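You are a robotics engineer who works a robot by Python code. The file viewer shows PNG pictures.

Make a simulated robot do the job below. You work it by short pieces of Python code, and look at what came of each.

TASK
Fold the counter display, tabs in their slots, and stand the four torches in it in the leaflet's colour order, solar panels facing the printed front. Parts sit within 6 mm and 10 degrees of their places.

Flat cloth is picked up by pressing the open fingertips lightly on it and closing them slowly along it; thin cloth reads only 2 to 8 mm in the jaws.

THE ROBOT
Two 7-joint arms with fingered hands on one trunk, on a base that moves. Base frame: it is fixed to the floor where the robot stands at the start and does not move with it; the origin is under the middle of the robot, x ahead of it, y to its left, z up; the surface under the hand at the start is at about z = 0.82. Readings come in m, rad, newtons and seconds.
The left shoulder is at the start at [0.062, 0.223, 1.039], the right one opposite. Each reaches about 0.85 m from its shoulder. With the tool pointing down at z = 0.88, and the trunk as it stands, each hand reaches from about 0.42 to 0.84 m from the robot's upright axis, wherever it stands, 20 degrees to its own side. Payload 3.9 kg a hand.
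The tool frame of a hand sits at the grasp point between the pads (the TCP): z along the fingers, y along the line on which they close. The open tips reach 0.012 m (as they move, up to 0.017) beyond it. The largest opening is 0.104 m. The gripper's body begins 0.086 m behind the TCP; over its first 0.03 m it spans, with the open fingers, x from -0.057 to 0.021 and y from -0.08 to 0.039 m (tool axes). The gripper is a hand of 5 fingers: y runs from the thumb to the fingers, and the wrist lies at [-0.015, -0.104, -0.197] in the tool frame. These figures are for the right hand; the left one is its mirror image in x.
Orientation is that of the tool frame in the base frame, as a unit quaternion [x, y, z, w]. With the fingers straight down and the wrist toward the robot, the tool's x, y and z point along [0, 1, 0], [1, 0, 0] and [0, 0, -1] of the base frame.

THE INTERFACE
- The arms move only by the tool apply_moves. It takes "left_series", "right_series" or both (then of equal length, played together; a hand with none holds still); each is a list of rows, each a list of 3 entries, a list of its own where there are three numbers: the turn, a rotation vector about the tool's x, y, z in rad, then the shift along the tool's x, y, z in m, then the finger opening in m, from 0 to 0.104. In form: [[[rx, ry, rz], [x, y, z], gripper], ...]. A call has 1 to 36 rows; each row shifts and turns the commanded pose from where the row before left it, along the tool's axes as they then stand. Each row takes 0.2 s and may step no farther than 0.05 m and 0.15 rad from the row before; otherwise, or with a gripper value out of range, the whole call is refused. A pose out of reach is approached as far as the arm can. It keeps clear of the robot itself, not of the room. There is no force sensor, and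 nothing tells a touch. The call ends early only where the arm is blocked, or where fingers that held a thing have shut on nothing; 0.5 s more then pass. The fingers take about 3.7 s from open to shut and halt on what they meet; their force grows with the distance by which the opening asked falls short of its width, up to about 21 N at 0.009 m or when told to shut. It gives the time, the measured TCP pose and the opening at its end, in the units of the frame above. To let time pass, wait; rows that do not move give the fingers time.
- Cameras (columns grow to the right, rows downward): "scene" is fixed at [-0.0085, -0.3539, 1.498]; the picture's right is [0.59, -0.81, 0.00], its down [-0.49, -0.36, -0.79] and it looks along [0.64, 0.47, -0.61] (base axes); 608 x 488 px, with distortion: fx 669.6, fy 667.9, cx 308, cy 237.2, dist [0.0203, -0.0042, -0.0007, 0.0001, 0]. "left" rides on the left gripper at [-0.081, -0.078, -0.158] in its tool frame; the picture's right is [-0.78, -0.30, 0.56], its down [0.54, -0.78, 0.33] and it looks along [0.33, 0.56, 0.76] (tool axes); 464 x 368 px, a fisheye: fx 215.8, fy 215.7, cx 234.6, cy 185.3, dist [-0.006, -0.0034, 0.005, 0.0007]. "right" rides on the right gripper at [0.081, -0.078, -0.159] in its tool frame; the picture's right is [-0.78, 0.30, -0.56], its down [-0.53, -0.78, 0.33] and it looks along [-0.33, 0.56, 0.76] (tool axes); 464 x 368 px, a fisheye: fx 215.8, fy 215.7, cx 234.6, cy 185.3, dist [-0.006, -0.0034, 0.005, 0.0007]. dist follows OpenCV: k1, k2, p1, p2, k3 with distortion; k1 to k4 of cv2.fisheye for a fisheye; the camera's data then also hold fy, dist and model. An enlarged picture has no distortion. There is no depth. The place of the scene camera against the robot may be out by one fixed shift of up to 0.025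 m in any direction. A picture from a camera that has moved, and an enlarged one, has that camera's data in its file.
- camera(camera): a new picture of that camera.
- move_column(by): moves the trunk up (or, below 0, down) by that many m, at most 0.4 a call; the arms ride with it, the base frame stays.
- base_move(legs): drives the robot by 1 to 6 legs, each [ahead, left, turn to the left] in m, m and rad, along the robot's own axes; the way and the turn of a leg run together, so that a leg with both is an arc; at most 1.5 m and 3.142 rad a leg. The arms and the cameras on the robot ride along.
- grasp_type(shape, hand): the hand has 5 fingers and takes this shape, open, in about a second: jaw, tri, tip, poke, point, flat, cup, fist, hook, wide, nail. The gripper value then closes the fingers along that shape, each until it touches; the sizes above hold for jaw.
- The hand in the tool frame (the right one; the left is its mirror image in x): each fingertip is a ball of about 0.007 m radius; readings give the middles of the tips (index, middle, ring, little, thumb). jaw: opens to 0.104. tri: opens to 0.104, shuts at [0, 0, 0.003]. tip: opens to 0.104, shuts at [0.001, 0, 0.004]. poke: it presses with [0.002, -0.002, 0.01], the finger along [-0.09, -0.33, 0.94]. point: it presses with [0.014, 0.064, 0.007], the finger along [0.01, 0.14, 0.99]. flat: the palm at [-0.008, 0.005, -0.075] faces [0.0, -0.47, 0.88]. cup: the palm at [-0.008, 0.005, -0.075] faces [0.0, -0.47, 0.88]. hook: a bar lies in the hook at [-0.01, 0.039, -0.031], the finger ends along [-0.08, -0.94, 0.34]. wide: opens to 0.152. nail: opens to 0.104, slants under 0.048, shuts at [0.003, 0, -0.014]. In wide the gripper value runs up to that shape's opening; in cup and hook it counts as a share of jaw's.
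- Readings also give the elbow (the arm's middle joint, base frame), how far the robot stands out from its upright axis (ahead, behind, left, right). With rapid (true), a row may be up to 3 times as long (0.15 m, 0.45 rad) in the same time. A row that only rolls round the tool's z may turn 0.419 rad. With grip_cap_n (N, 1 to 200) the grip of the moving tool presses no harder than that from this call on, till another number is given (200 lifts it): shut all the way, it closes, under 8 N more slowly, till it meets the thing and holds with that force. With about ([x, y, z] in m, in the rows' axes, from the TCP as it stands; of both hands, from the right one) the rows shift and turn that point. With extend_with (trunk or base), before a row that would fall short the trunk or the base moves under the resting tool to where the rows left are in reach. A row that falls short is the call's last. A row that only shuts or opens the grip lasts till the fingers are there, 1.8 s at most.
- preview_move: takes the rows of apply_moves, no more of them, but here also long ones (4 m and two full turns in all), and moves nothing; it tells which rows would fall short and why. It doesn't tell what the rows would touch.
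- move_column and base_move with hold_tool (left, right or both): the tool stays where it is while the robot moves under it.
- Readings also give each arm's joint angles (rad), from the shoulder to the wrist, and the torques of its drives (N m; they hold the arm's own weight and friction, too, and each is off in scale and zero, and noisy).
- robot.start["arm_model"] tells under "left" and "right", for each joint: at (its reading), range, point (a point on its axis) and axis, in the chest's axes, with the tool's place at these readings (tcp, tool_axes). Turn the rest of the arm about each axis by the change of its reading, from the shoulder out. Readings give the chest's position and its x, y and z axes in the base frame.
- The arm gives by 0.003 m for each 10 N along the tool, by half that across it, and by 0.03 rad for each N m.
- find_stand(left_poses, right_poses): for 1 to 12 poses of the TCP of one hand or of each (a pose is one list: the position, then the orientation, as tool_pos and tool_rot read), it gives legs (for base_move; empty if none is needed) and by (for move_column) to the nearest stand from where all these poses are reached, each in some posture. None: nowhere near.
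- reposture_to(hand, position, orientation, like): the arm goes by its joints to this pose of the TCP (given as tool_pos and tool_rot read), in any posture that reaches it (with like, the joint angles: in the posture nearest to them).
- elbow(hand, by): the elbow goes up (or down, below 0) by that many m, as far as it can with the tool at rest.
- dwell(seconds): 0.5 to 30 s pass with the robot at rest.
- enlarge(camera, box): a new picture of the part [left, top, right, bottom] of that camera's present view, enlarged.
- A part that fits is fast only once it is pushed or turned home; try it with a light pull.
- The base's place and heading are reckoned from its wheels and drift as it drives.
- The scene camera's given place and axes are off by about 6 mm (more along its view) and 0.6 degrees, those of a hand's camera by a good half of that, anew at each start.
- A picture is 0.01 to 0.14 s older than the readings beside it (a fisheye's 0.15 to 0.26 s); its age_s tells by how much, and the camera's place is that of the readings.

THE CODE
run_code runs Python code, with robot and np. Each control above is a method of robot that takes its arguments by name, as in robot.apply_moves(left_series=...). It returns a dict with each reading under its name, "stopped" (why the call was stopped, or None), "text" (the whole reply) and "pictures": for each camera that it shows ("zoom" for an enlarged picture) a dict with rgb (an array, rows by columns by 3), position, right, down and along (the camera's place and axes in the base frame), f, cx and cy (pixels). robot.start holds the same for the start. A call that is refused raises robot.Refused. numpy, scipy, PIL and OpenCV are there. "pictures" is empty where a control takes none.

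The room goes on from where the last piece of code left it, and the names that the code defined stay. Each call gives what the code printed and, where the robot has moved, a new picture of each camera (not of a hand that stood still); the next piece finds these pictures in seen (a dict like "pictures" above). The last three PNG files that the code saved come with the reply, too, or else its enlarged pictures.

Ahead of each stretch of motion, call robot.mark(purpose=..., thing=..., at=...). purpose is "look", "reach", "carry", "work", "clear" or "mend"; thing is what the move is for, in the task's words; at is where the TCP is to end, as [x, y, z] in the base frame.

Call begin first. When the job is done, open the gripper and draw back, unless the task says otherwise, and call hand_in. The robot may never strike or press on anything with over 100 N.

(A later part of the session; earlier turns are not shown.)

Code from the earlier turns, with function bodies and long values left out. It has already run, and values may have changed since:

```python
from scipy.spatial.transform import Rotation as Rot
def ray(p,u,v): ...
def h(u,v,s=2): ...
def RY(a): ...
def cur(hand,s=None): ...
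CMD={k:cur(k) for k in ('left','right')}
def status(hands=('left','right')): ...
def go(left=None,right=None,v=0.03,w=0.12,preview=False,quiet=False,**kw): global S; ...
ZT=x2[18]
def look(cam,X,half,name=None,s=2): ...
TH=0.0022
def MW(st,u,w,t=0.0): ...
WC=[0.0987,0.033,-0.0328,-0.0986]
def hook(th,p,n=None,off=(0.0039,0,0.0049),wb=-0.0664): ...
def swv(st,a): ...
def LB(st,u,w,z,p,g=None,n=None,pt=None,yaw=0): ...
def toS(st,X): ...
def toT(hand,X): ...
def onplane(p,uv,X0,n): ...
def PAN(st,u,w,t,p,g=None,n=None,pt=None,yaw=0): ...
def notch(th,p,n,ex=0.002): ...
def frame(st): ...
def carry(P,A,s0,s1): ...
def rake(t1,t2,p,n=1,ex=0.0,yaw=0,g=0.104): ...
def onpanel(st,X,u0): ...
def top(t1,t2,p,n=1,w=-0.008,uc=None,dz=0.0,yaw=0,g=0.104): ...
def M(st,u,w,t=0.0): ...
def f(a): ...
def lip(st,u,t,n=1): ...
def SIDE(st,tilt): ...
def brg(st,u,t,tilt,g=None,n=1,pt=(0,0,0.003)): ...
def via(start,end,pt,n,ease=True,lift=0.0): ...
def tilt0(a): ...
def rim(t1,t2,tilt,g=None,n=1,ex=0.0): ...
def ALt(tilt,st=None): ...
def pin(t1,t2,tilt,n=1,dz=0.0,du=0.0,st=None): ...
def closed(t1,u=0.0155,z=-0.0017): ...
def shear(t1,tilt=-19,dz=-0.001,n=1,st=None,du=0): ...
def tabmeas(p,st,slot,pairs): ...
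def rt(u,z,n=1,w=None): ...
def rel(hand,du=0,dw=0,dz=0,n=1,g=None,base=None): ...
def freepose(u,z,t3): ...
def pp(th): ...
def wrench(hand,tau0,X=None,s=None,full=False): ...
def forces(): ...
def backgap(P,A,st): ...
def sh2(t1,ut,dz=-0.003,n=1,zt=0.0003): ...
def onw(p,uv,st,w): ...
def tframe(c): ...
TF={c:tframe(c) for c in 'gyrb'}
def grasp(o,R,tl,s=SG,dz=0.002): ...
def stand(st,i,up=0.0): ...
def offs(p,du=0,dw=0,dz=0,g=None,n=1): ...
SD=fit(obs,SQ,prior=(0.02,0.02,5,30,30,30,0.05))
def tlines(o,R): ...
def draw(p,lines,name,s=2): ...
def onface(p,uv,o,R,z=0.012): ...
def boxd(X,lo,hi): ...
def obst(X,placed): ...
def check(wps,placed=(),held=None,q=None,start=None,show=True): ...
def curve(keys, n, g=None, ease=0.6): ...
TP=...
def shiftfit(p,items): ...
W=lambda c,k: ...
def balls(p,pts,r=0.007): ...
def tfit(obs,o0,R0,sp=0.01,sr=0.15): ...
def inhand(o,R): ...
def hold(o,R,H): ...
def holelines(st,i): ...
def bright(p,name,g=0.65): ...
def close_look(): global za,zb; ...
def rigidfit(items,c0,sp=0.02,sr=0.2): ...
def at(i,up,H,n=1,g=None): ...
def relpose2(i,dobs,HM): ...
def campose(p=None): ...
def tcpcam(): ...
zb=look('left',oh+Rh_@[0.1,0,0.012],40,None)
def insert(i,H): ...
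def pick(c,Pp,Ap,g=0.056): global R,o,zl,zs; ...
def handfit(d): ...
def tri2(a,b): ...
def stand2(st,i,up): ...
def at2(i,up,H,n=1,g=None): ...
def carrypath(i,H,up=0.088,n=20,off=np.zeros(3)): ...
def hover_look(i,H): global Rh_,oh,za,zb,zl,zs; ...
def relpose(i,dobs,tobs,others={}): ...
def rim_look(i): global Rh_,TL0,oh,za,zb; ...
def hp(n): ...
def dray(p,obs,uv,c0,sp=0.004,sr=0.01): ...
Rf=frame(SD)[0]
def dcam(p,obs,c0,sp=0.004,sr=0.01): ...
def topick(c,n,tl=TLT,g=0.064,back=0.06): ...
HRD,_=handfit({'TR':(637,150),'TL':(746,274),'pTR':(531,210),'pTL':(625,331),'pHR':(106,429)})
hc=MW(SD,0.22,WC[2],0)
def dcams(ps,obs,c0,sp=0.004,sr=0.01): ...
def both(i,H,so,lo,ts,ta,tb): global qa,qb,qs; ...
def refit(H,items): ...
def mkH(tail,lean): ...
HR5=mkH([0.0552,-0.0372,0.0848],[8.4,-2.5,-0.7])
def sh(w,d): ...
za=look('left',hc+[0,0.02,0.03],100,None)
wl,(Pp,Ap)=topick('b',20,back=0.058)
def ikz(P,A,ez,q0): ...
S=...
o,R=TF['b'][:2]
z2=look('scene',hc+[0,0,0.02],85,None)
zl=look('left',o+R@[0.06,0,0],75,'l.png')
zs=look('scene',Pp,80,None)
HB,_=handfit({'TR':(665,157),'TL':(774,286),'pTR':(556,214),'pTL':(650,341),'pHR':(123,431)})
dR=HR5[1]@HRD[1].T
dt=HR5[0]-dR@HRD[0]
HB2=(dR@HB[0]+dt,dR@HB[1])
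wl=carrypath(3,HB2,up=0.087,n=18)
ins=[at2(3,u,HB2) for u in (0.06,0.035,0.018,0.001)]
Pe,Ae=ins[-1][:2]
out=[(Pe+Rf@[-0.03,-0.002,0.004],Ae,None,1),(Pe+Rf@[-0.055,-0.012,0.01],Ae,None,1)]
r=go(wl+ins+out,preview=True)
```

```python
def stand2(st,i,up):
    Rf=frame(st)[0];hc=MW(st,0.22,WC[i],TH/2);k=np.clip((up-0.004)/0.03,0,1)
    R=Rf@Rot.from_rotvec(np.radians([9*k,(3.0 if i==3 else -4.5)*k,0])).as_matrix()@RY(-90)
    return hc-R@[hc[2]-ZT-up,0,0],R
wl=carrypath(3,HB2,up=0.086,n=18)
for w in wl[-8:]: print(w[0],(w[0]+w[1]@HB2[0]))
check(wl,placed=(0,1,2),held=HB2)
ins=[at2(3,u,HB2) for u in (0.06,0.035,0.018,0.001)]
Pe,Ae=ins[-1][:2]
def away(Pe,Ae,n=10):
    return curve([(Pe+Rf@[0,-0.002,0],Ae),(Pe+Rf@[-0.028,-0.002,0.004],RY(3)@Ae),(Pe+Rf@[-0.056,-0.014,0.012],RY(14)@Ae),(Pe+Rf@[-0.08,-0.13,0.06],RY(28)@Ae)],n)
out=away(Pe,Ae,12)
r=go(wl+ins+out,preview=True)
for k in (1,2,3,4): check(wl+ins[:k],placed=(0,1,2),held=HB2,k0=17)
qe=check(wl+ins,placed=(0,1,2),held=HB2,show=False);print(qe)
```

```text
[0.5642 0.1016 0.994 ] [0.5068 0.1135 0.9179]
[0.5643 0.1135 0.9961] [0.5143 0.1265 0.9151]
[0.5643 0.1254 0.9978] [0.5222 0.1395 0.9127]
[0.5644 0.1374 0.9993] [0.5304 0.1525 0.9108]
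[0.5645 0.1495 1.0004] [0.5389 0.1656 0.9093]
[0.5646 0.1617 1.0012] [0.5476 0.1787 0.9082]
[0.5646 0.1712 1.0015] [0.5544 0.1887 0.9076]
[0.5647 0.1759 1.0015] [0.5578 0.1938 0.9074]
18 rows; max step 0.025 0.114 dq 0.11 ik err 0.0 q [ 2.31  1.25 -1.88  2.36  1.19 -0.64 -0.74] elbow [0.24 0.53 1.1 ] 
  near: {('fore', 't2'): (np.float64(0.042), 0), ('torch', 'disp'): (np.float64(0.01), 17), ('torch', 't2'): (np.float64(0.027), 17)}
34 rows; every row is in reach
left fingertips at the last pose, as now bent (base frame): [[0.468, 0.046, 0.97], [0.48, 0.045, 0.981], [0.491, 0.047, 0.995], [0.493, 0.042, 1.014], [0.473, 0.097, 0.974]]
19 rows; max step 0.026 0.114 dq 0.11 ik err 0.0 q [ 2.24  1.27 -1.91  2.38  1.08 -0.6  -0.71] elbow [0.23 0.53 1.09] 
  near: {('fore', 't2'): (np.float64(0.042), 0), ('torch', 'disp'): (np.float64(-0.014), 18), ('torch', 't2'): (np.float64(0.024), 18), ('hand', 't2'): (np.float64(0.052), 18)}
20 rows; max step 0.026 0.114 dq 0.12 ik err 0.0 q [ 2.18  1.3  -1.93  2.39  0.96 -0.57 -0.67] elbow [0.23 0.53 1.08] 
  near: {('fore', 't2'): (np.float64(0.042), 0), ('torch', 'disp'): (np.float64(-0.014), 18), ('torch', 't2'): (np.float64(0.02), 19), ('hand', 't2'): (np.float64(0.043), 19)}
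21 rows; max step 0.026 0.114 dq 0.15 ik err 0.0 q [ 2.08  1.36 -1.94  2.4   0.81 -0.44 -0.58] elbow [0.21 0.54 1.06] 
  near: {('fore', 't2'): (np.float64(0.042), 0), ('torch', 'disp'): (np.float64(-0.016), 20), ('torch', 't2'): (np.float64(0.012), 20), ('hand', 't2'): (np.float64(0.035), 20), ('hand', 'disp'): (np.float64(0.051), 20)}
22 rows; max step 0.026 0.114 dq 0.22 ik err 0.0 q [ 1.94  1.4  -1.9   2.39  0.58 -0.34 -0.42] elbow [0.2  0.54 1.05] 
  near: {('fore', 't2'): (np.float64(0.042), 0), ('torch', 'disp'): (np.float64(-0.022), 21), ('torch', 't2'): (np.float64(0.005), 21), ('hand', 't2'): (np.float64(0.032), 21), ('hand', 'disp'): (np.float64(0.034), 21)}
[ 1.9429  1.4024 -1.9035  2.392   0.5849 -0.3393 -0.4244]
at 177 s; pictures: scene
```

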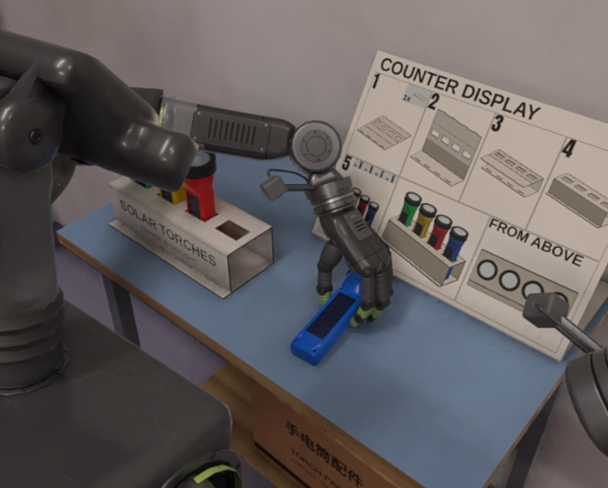

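```python
robot.mark(purpose='carry',thing='blue torch',at=list(Pe))
r=go(wl)
print(S['left_elbow'])
hover_look(3,HB2)
hc=MW(SD,0.22,WC[3],0)
zs=look('scene',hc+[0,0.01,0.015],48,None);bright(zs,'s.png',0.8)
z2=look('scene',hc+[0,0,0.09],75,None);bright(z2,'d.png',0.8)
bright(za,'a.png',0.7)
```

```text
t 181.0
left pos [0.5643 0.1768 1.0007] err mm [-0.4  0.9 -0.8] rot err [-0.06  0.26 -0.3 ] grip 0.0333 
  q [2.372, 1.225, -1.918, 2.384, 1.178, -0.651, -0.693] tau [8.49, -3.93, 6.84, -1.47, -0.45, 0.86, 0.03]
[0.2427, 0.5258, 1.1077]
at 181 s; pictures: scene, left, s.png, d.png, a.png
```

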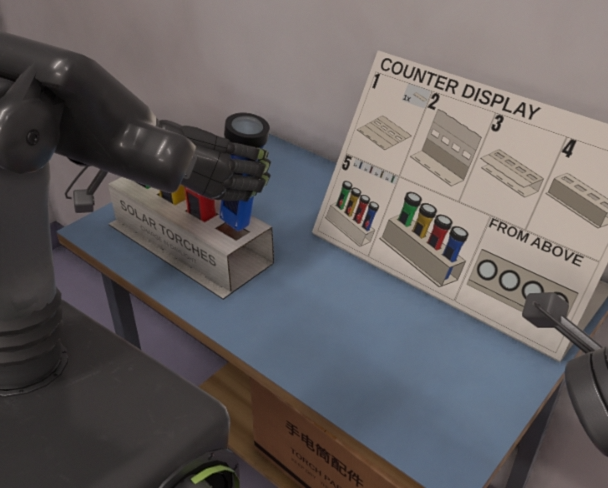

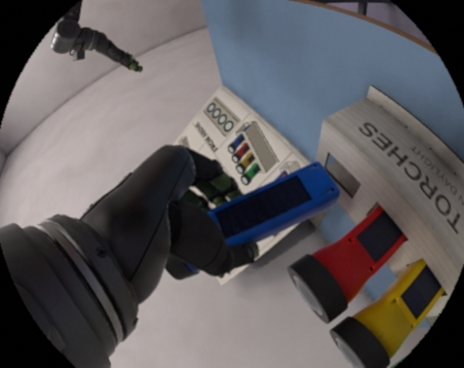

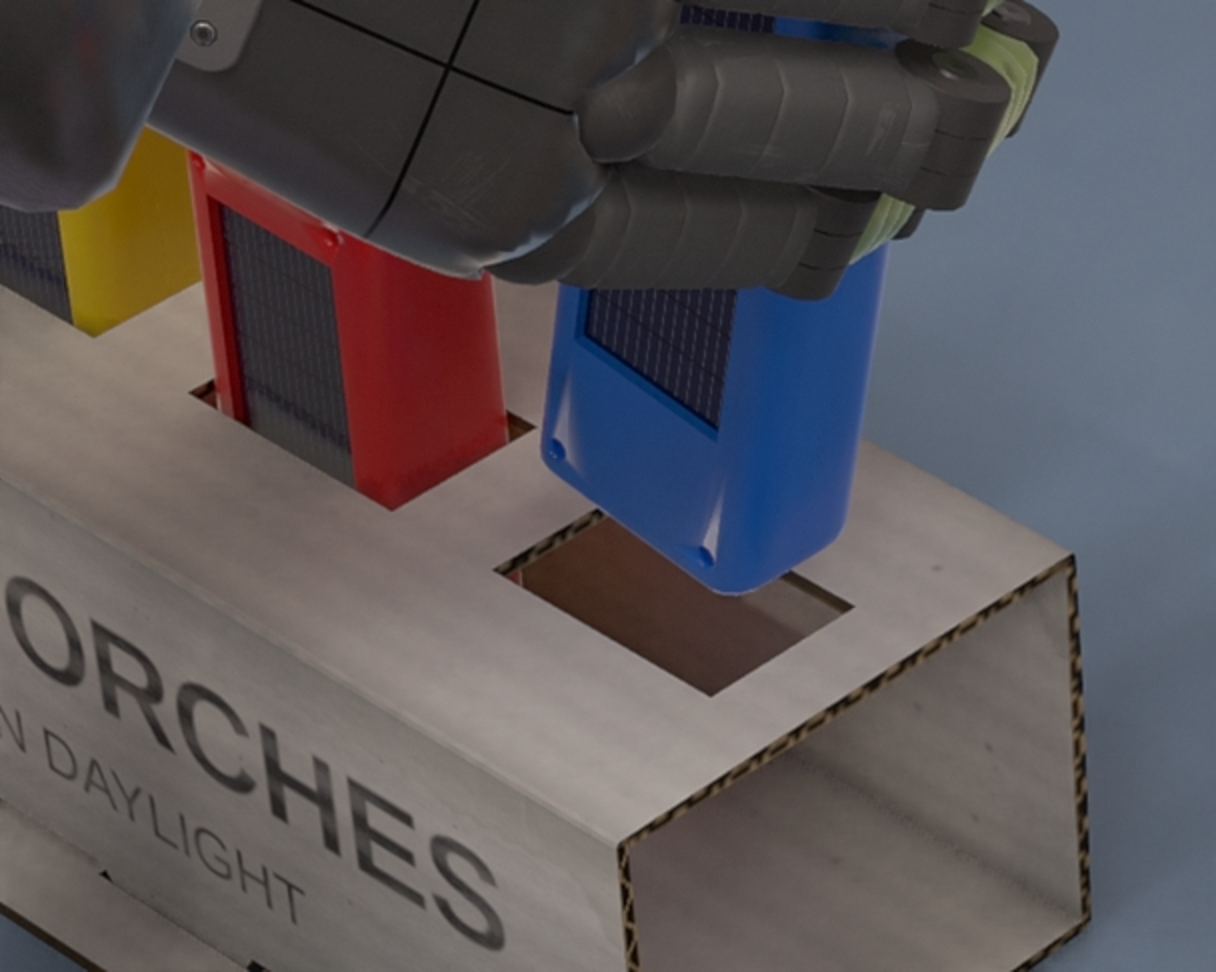

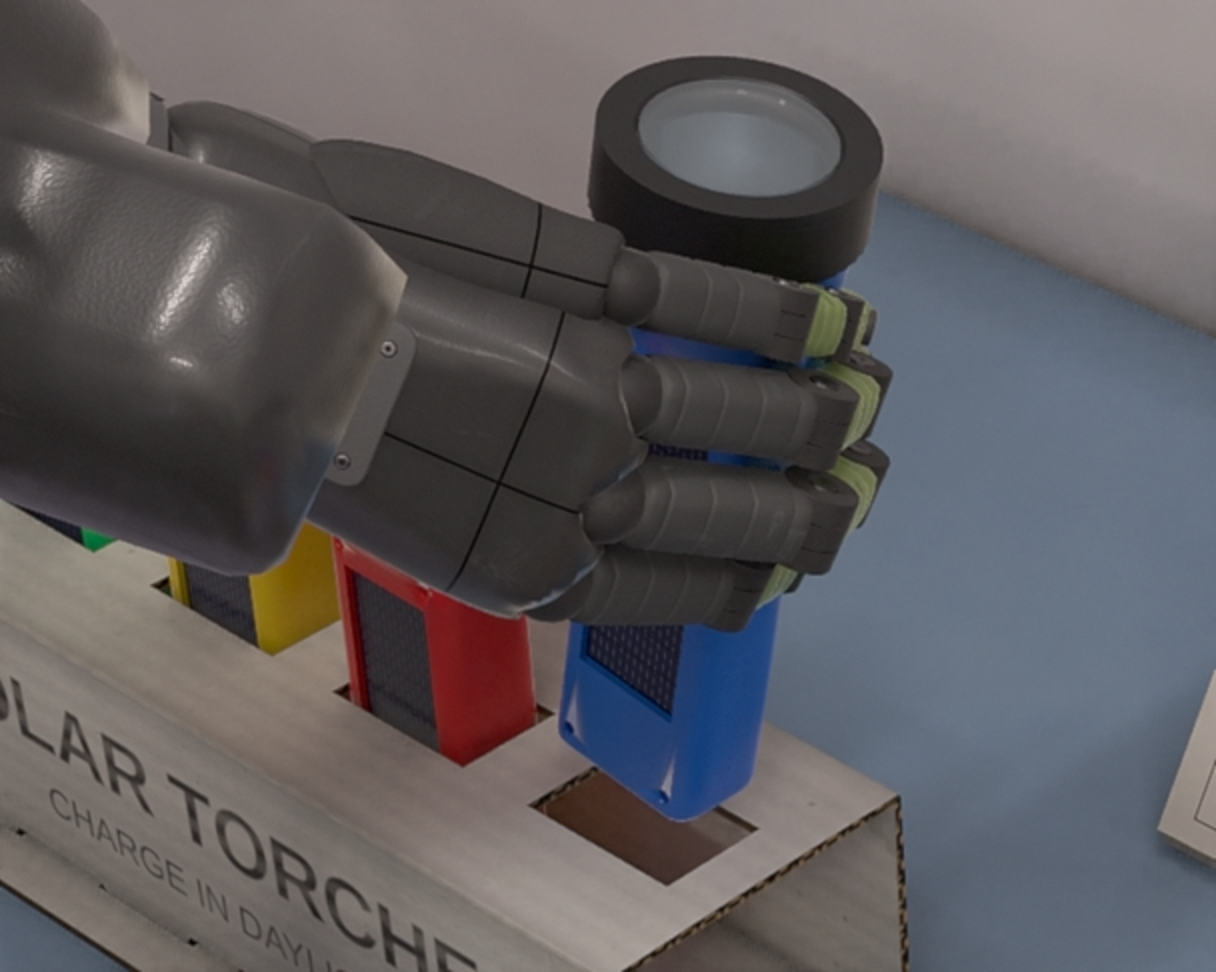

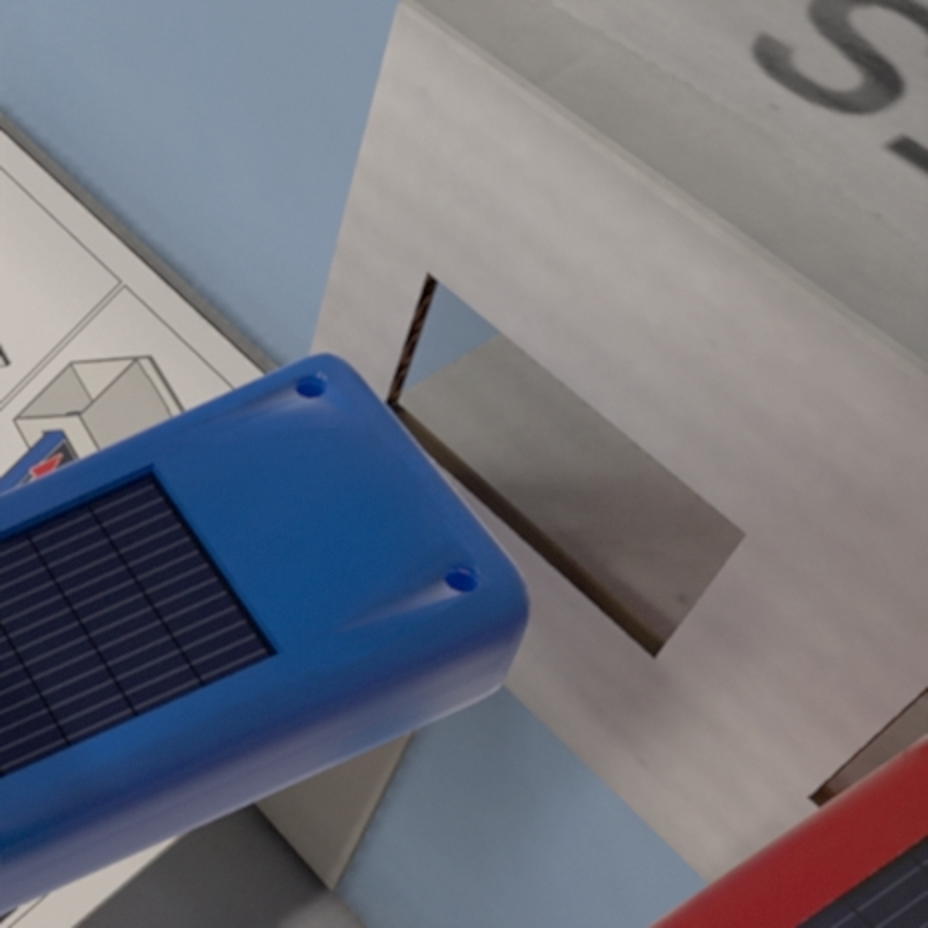

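```python
so={'h2FR':(94,337),'h3FL':(188,393),'h3FR':(391,510),'h3NR':(537,428),'h4FL':(492,571),'h4NR':(856,606),'h4FR':(711,696)}
lo={'h4FR':(428,272),'h4FL':(746,534),'h4NL':(655,658),'h4NR':(386,403),'h3NR':(808,797)}
qs,q2=dcams([zs,z2],so,hc);qa,qb=dcams([za,zb],lo,hc)
TP['lens']=[0.1635,0,0]
HB3=refit(HB2,[(qs,{'TL':(556,451),'TR':(703,557),'pTR':(717,441)}),(qa,{'TR':(311,386),'TL':(460,578),'pTR':(151,465),'pTL':(276,654)}),(q2,{'lens':(739,137)})])
print(toS(SD,stand2(SD,3,0.086)[0]))
P,A=CMD['left']
for n,a,b in (('TL',(556,451),(460,578)),('TR',(703,557),(311,386)),('pTR',(717,441),(151,465))):
    X,e=tri2(ray(qa,*h(*b)),ray(qs,*h(*a)));print(n,toS(SD,X),e,(A@HB3[1]).T@(X-P-A@HB3[0]))
draw(qs,tlines(P+A@HB3[0],A@HB3[1])+holelines(SD,3)+tlines(*stand(SD,2)),'s.png');draw(qa,tlines(P+A@HB3[0],A@HB3[1]),'a.png');draw(qb,tlines(P+A@HB3[0],A@HB3[1]),'b.png')
```

```text
res px [0.7 0.5 1.5 2.2 1.6 1.6 1.1] 
 shift mm [-1.2 -2.2  2.5] deg [-0.04  0.86 -0.55] +- [1.65 1.65 1.78 0.2  0.38 0.19]
 res px [2.6 0.6 2.2 4.3 1. ] 
 shift mm [ 1.8 -0.2  2.3] deg [ 0.67  0.87 -1.1 ] +- [0.58 0.22 0.4  0.27 0.36 0.29]
 res px [5.1 5.2 5.6 4.2 4.5 2.9 1.5 0.7] 
 shift mm [-0.6 -0.3  0.5] deg [ 0.83 -0.24  2.26] +- [0.15 0.16 0.12 0.17 0.21 0.5 ]
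tail [ 0.0595 -0.1015  0.0862] lean [9.7861 2.9909 2.2939]
[ 0.0601 -0.1012  0.0858]
TL [ 0.0473 -0.089   0.0947] 0.0012344792949890385 [0.0055 0.0142 0.0121]
TR [ 0.0478 -0.1174  0.09  ] 0.001205318090460247 [ 0.0057 -0.0145  0.0125]
pTR [ 0.0493 -0.1201  0.1103] 0.0011303023952782042 [ 0.0263 -0.0139  0.0121]
at 181 s; pictures: s.png, a.png, b.png
```

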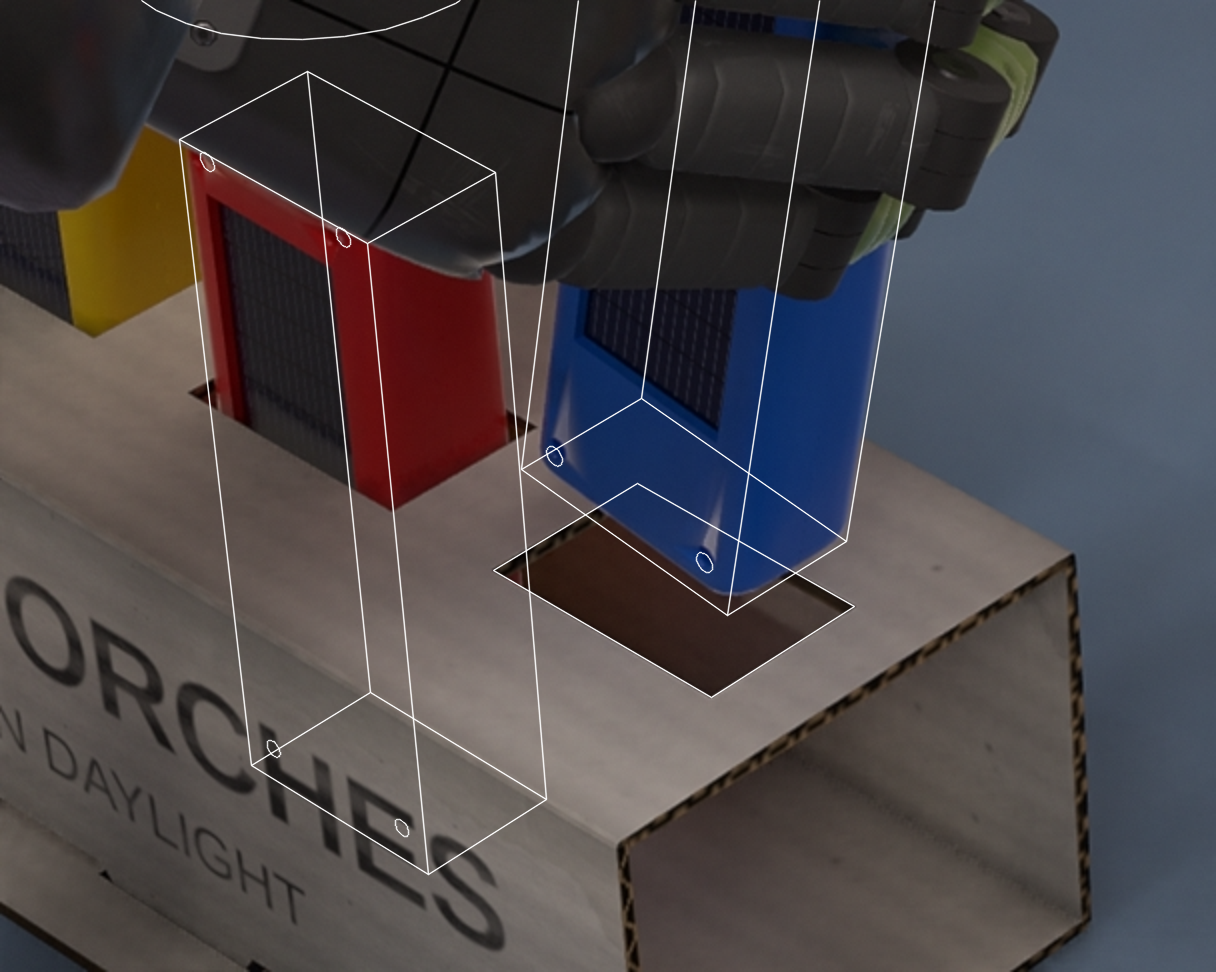

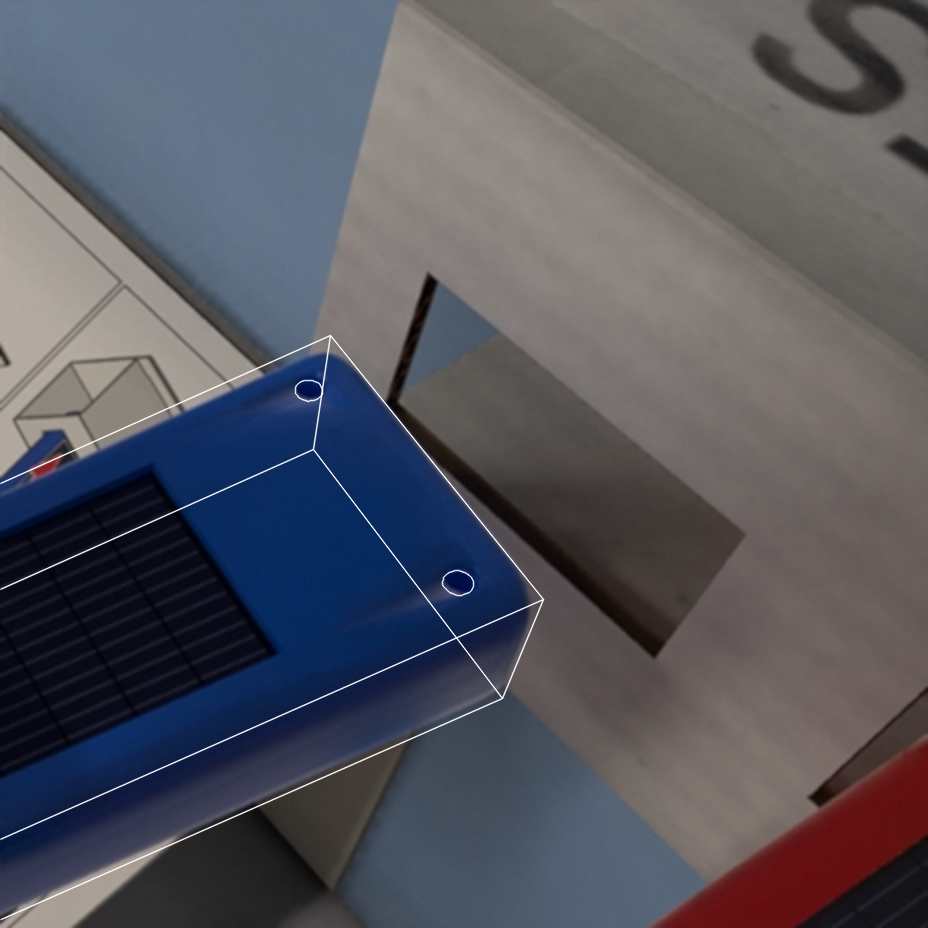

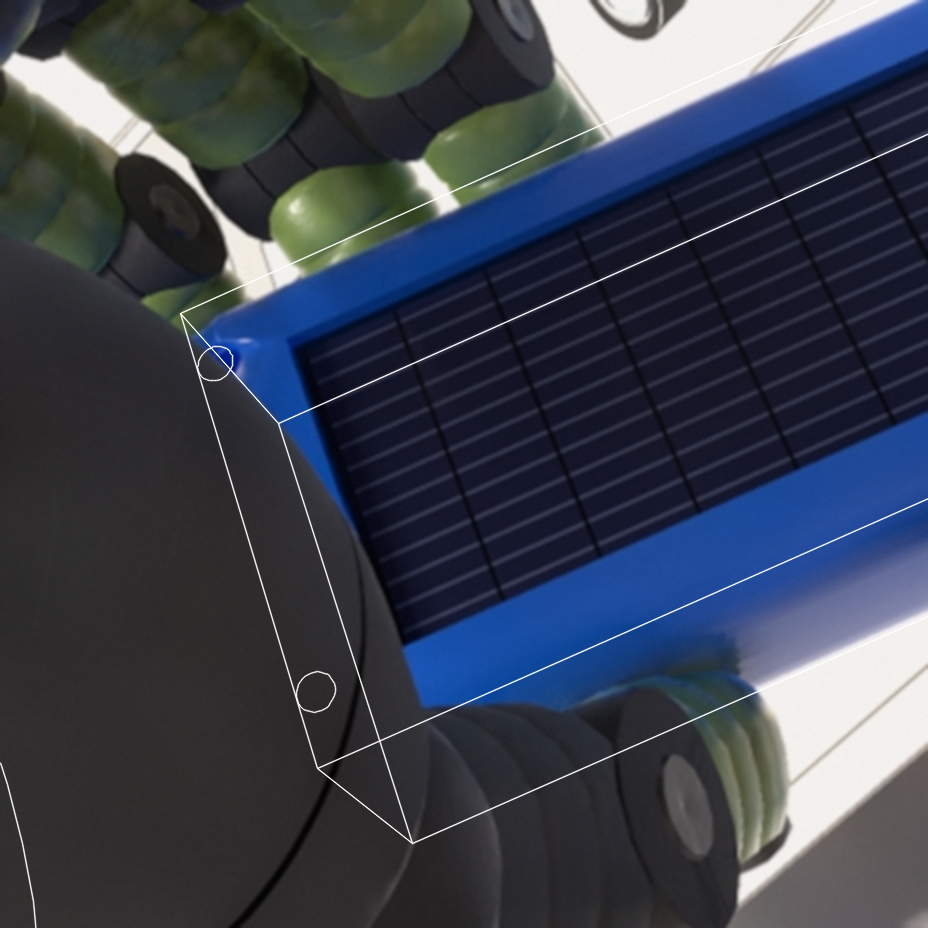

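```python
HB5=mkH([0.0598,-0.1014,0.0866],[9.7,3.0,1.5])
TL0=np.array(S['left_joint torques'])
r=go([at2(3,0.079,HB5),at2(3,0.073,HB5),at2(3,0.0675,HB5)])
print(wrench('left',TL0)[0])
zs=look('scene',hc+[0,0.01,0.015],48,None);bright(zs,'s.png',0.8)
za=look('left',hc+[0,-0.005,0.006],48,None);bright(za,'a.png',0.7)
```

```text
t 181.8
left pos [0.5639 0.1802 0.9822] err mm [-0.1  0.2 -0.4] rot err [ 0.22  0.25 -0.22] grip 0.0333 
  q [2.321, 1.265, -1.941, 2.393, 1.143, -0.597, -0.73] tau [7.9, -3.38, 7.16, -0.98, -0.5, 0.97, 0.07]
[-2.2599  1.1662  0.1943]
at 182 s; pictures: scene, left, s.png, a.png
```

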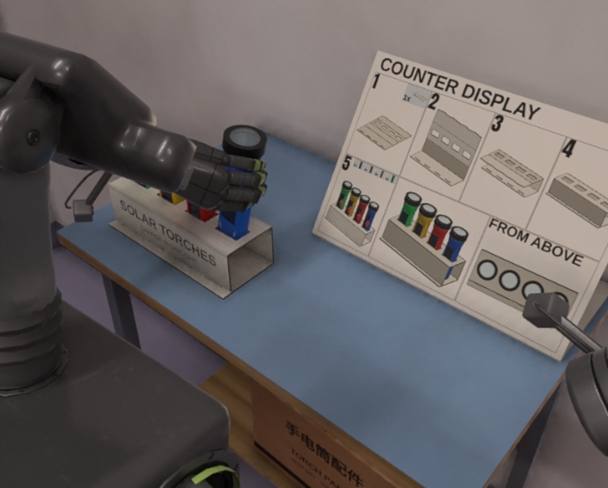

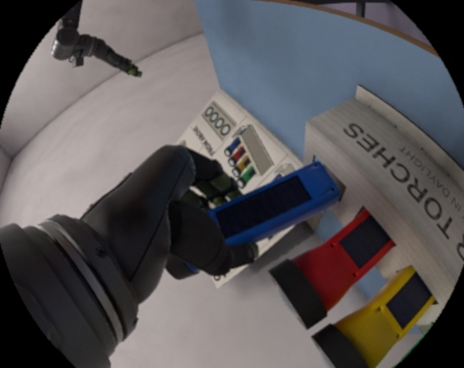

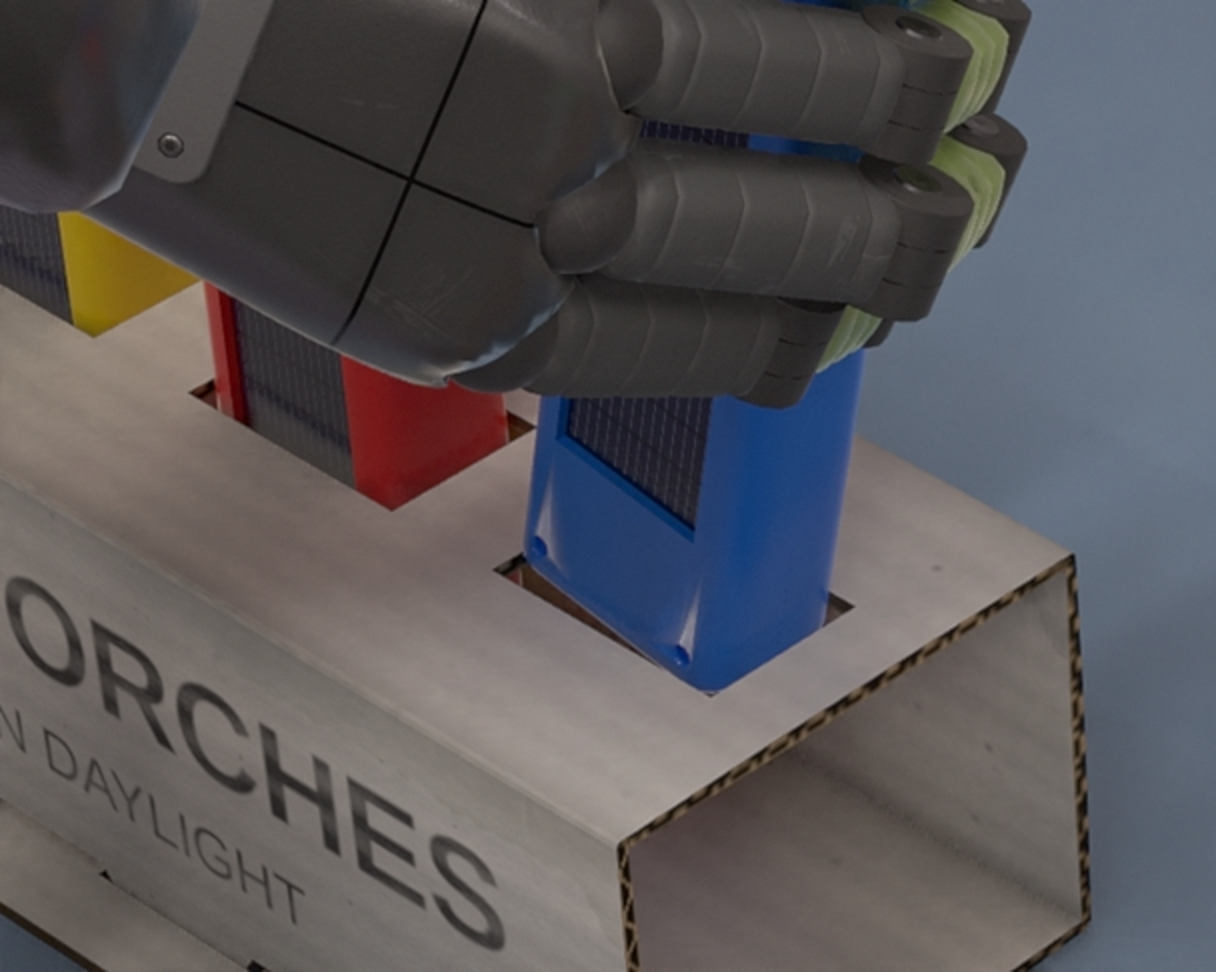

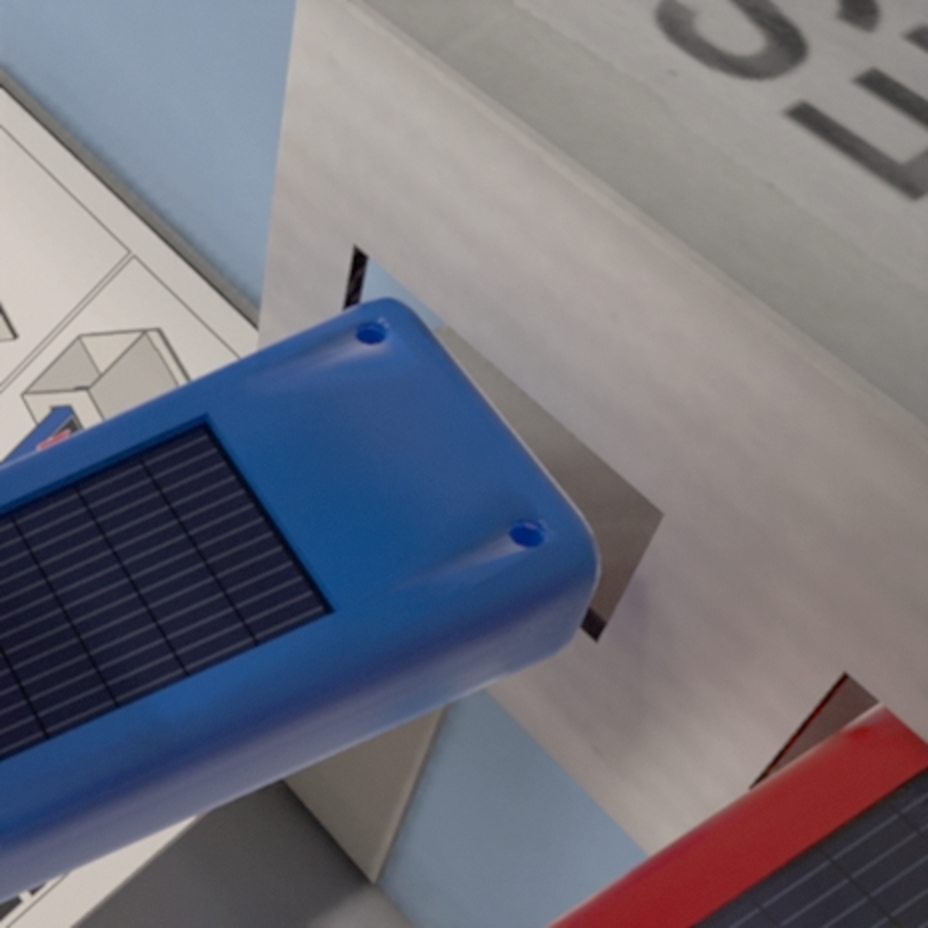

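```python
lo={'h4FR':(355,243),'h4FL':(664,514),'h4NL':(598,642),'h3FR':(845,672),'h3NR':(748,787)}
qs,=dcams([zs],so,hc);qa,=dcams([za],lo,hc)
o_,R_=stand2(SD,3,0.0675)
for n,a,b in (('TL',(538,547),(526,535)),('TR',(680,656),(371,333))):
    X,e=tri2(ray(qa,*h(*b)),ray(qs,*h(*a)));X2=tri2(ray(qs,*h(*a)),ray(qa,*h(*b)))[0];print(n,toS(SD,X),e,toS(SD,X)-toS(SD,o_+R_@TP[n]),toS(SD,X2)-toS(SD,o_+R_@TP[n]))
```

```text
res px [0.7 0.5 1.5 2.2 1.6 1.6 1.1] 
 shift mm [-1.2 -2.2  2.5] deg [-0.04  0.86 -0.55] +- [1.65 1.65 1.78 0.2  0.38 0.19]
 res px [1.2 1.6 2.3 0.9 1.6] 
 shift mm [ 0.1 -3.7 -4.5] deg [ 0.2   0.77 -0.46] +- [0.55 0.21 0.34 0.27 0.34 0.29]
TL [ 0.0489 -0.0831  0.0801] 0.0036522021103252648 [0.0014 0.0019 0.0038] [-0.0006  0.0008  0.0009]
TR [ 0.0487 -0.112   0.0751] 0.0033834183418444378 [0.0013 0.0016 0.0033] [-0.0006  0.0007  0.0007]
at 182 s; pictures: none, as the robot has not moved
```

```python
za=look('left',hc+[0,-0.005,0.006],48,None);bright(za,'a.png',0.7)
zs=look('scene',hc+[0,0.01,0.015],48,None);bright(zs,'s.png',0.8)
```

```text
at 182 s; pictures: a.png, s.png
```

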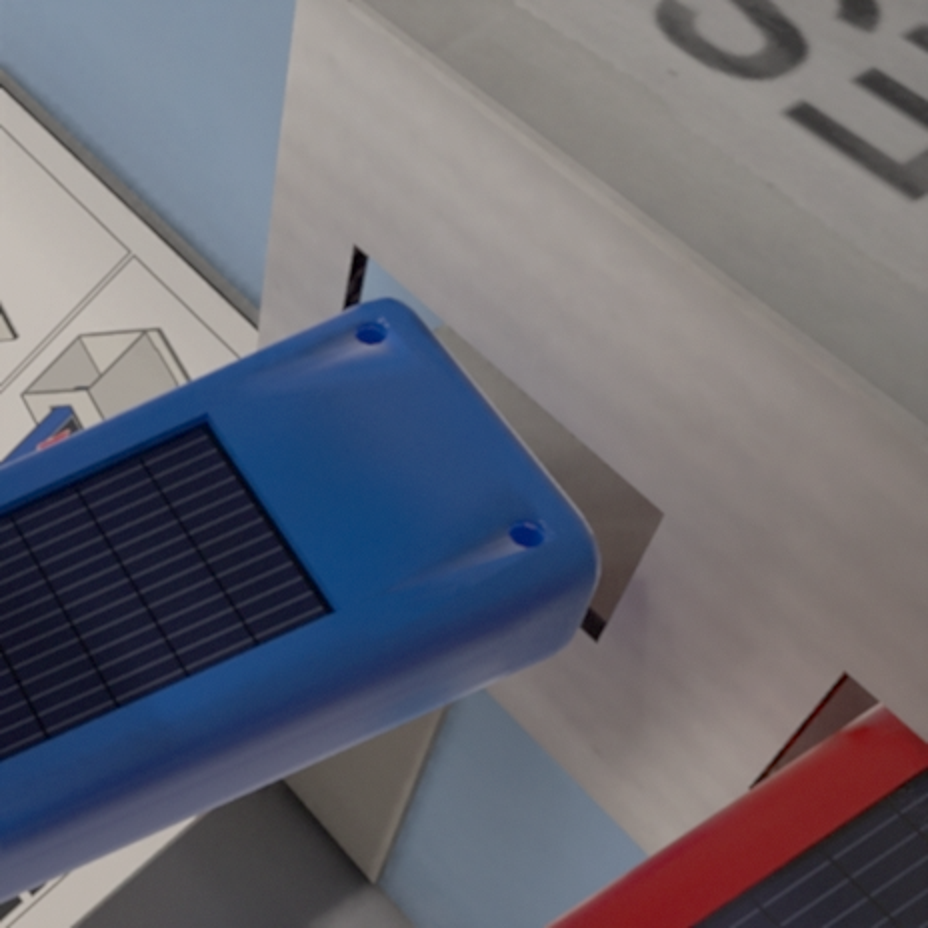

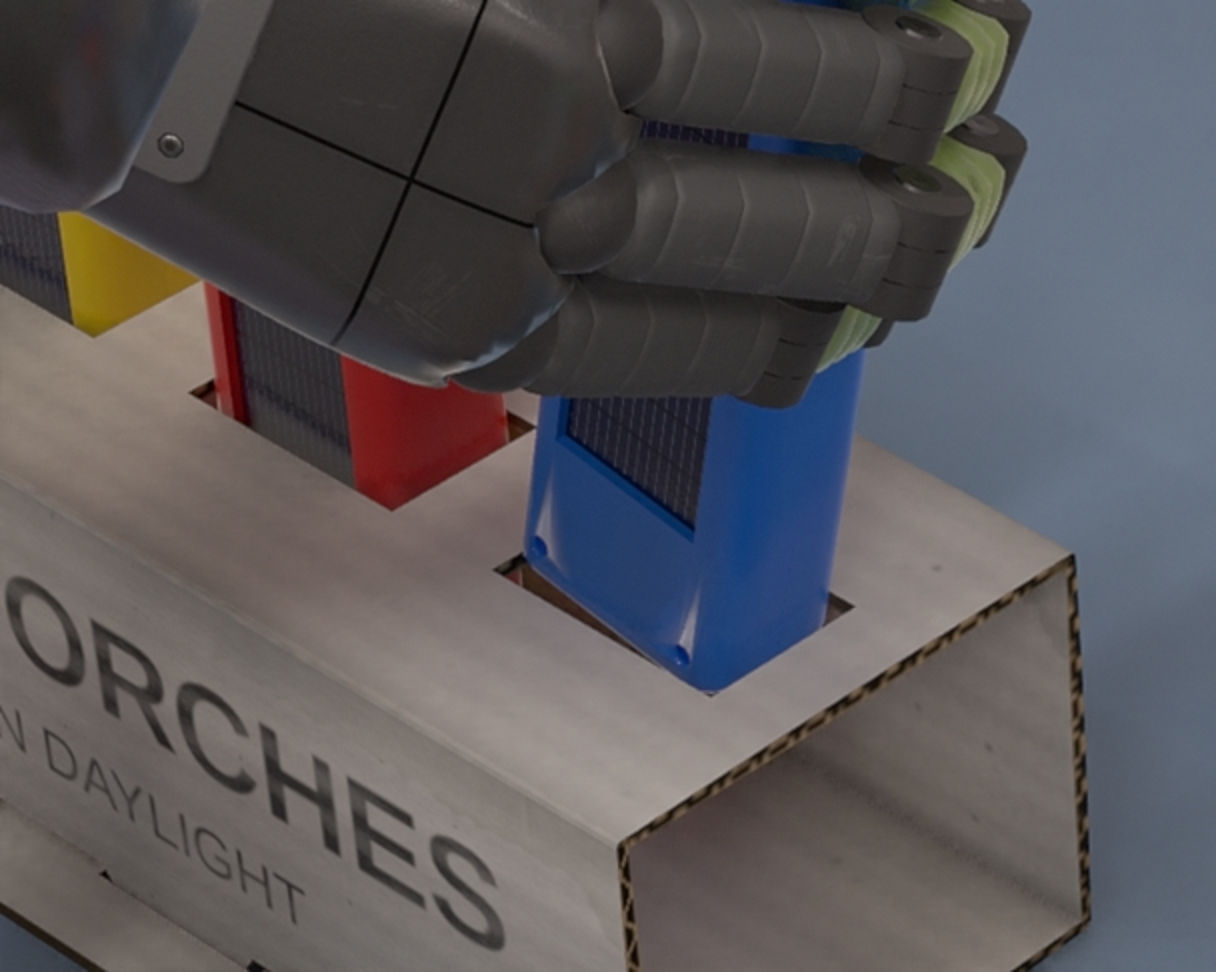

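```python
import time
time.sleep(0.45)
za=look('left',hc+[0,-0.005,0.006],48,None);bright(za,'a.png',0.7);print(za.get('age_s'))
zs=look('scene',hc+[0,0.01,0.015],48,None);bright(zs,'s.png',0.8)
```

```text
0.203
at 182 s; pictures: a.png, s.png
```

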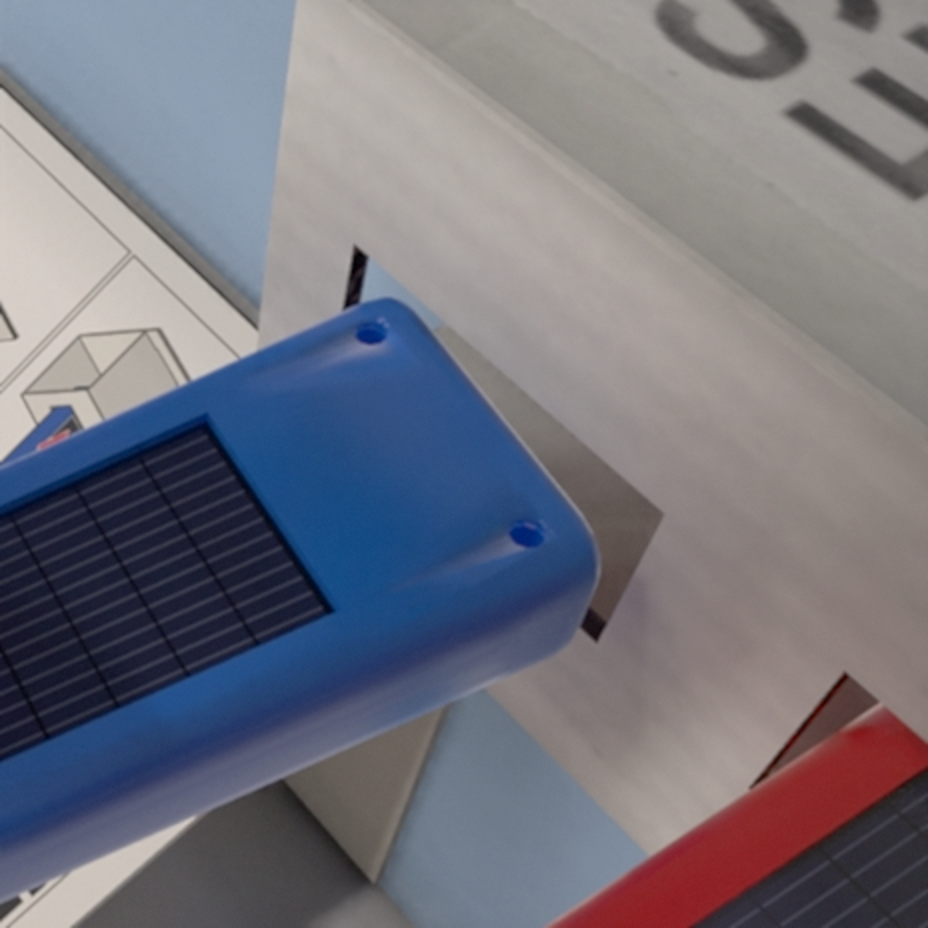

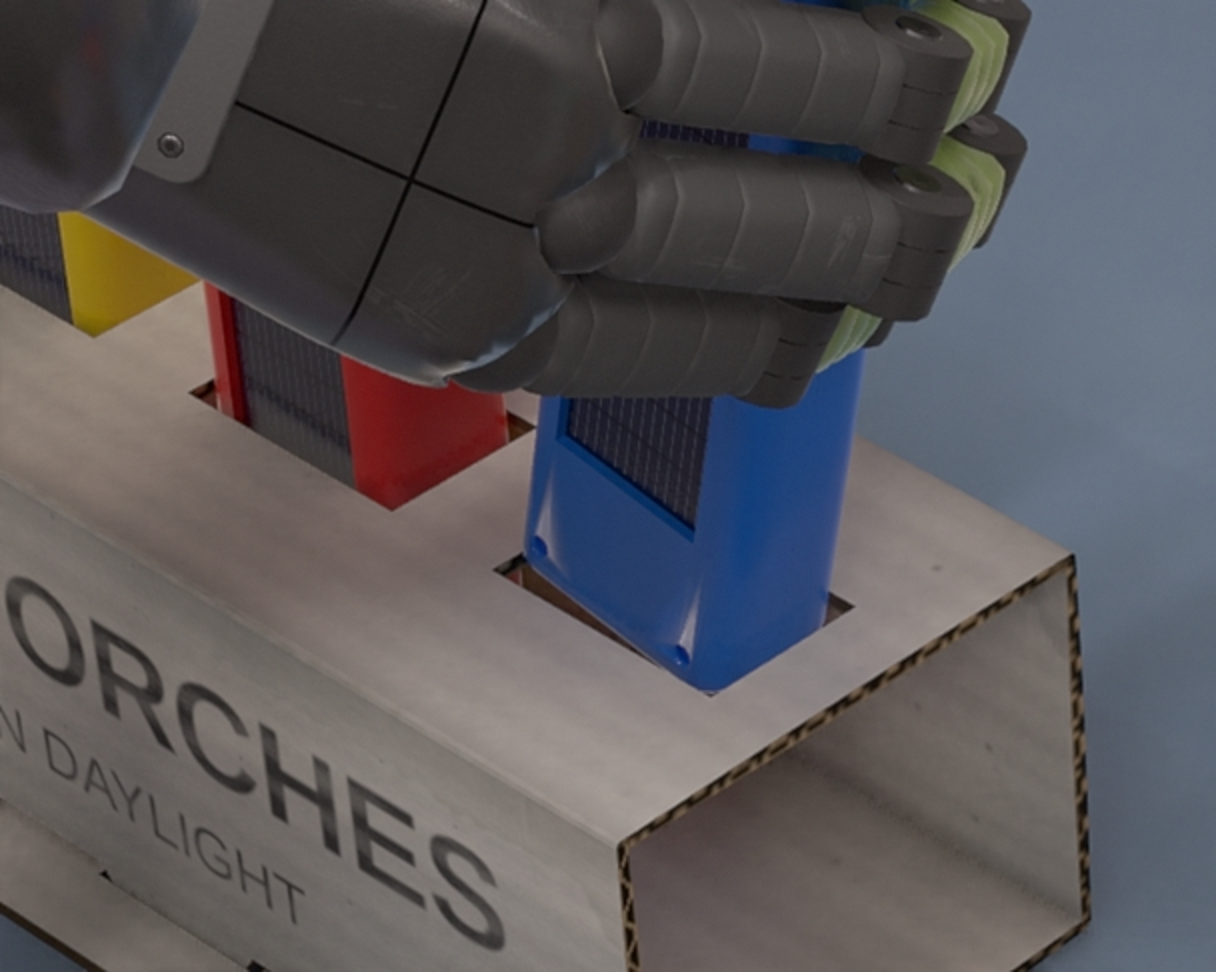

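```python
dd=[0,-0.0008,0]
TL0=np.array(S['left_joint torques'])
r=go([sh(at2(3,u,HB5),dd) for u in (0.064,0.058)])
f=wrench('left',TL0)[0];ez=cur('left')[0][2]-CMD['left'][0][2];print(f,ez)
if not r['stopped'] and f[2]>-3 and ez<0.0012:
    r=go([sh(at2(3,u,HB5),dd) for u in (0.048,0.036,0.026,0.018,0.011,0.005,0.001)])
    print(wrench('left',TL0)[0]);TL1=np.array(S['left_joint torques'])
zs=look('scene',hc+[0,-0.01,0.0],85,None);draw(zs,tlines(*stand(SD,3)),'s.png')
za=look('left',hc+[0,0.02,0.03],100,None);bright(za,'a.png',0.8)
```

```text
t 182.6
left pos [0.5624 0.1811 0.9725] err mm [-1.2  0.3 -0.7] rot err [ 0.06  0.25 -0.18] grip 0.0333 
  q [2.295, 1.274, -1.944, 2.403, 1.098, -0.586, -0.712] tau [8.01, -3.42, 7.02, -0.66, -0.35, 0.83, 0.01]
[-1.1437  0.277   0.0825] -0.0007460639208238806
t 184.4
left pos [0.5598 0.1944 0.9167] err mm [-0.2  0.3 -1.1] rot err [ 0.22  0.22 -0.25] grip 0.033 
  q [1.977, 1.407, -1.927, 2.416, 0.613, -0.335, -0.452] tau [7.15, -1.25, 6.83, 1.29, -0.25, 0.82, 0.03]
[-12.6705   6.5471   2.5371]
at 184 s; pictures: scene, left, s.png, a.png
```

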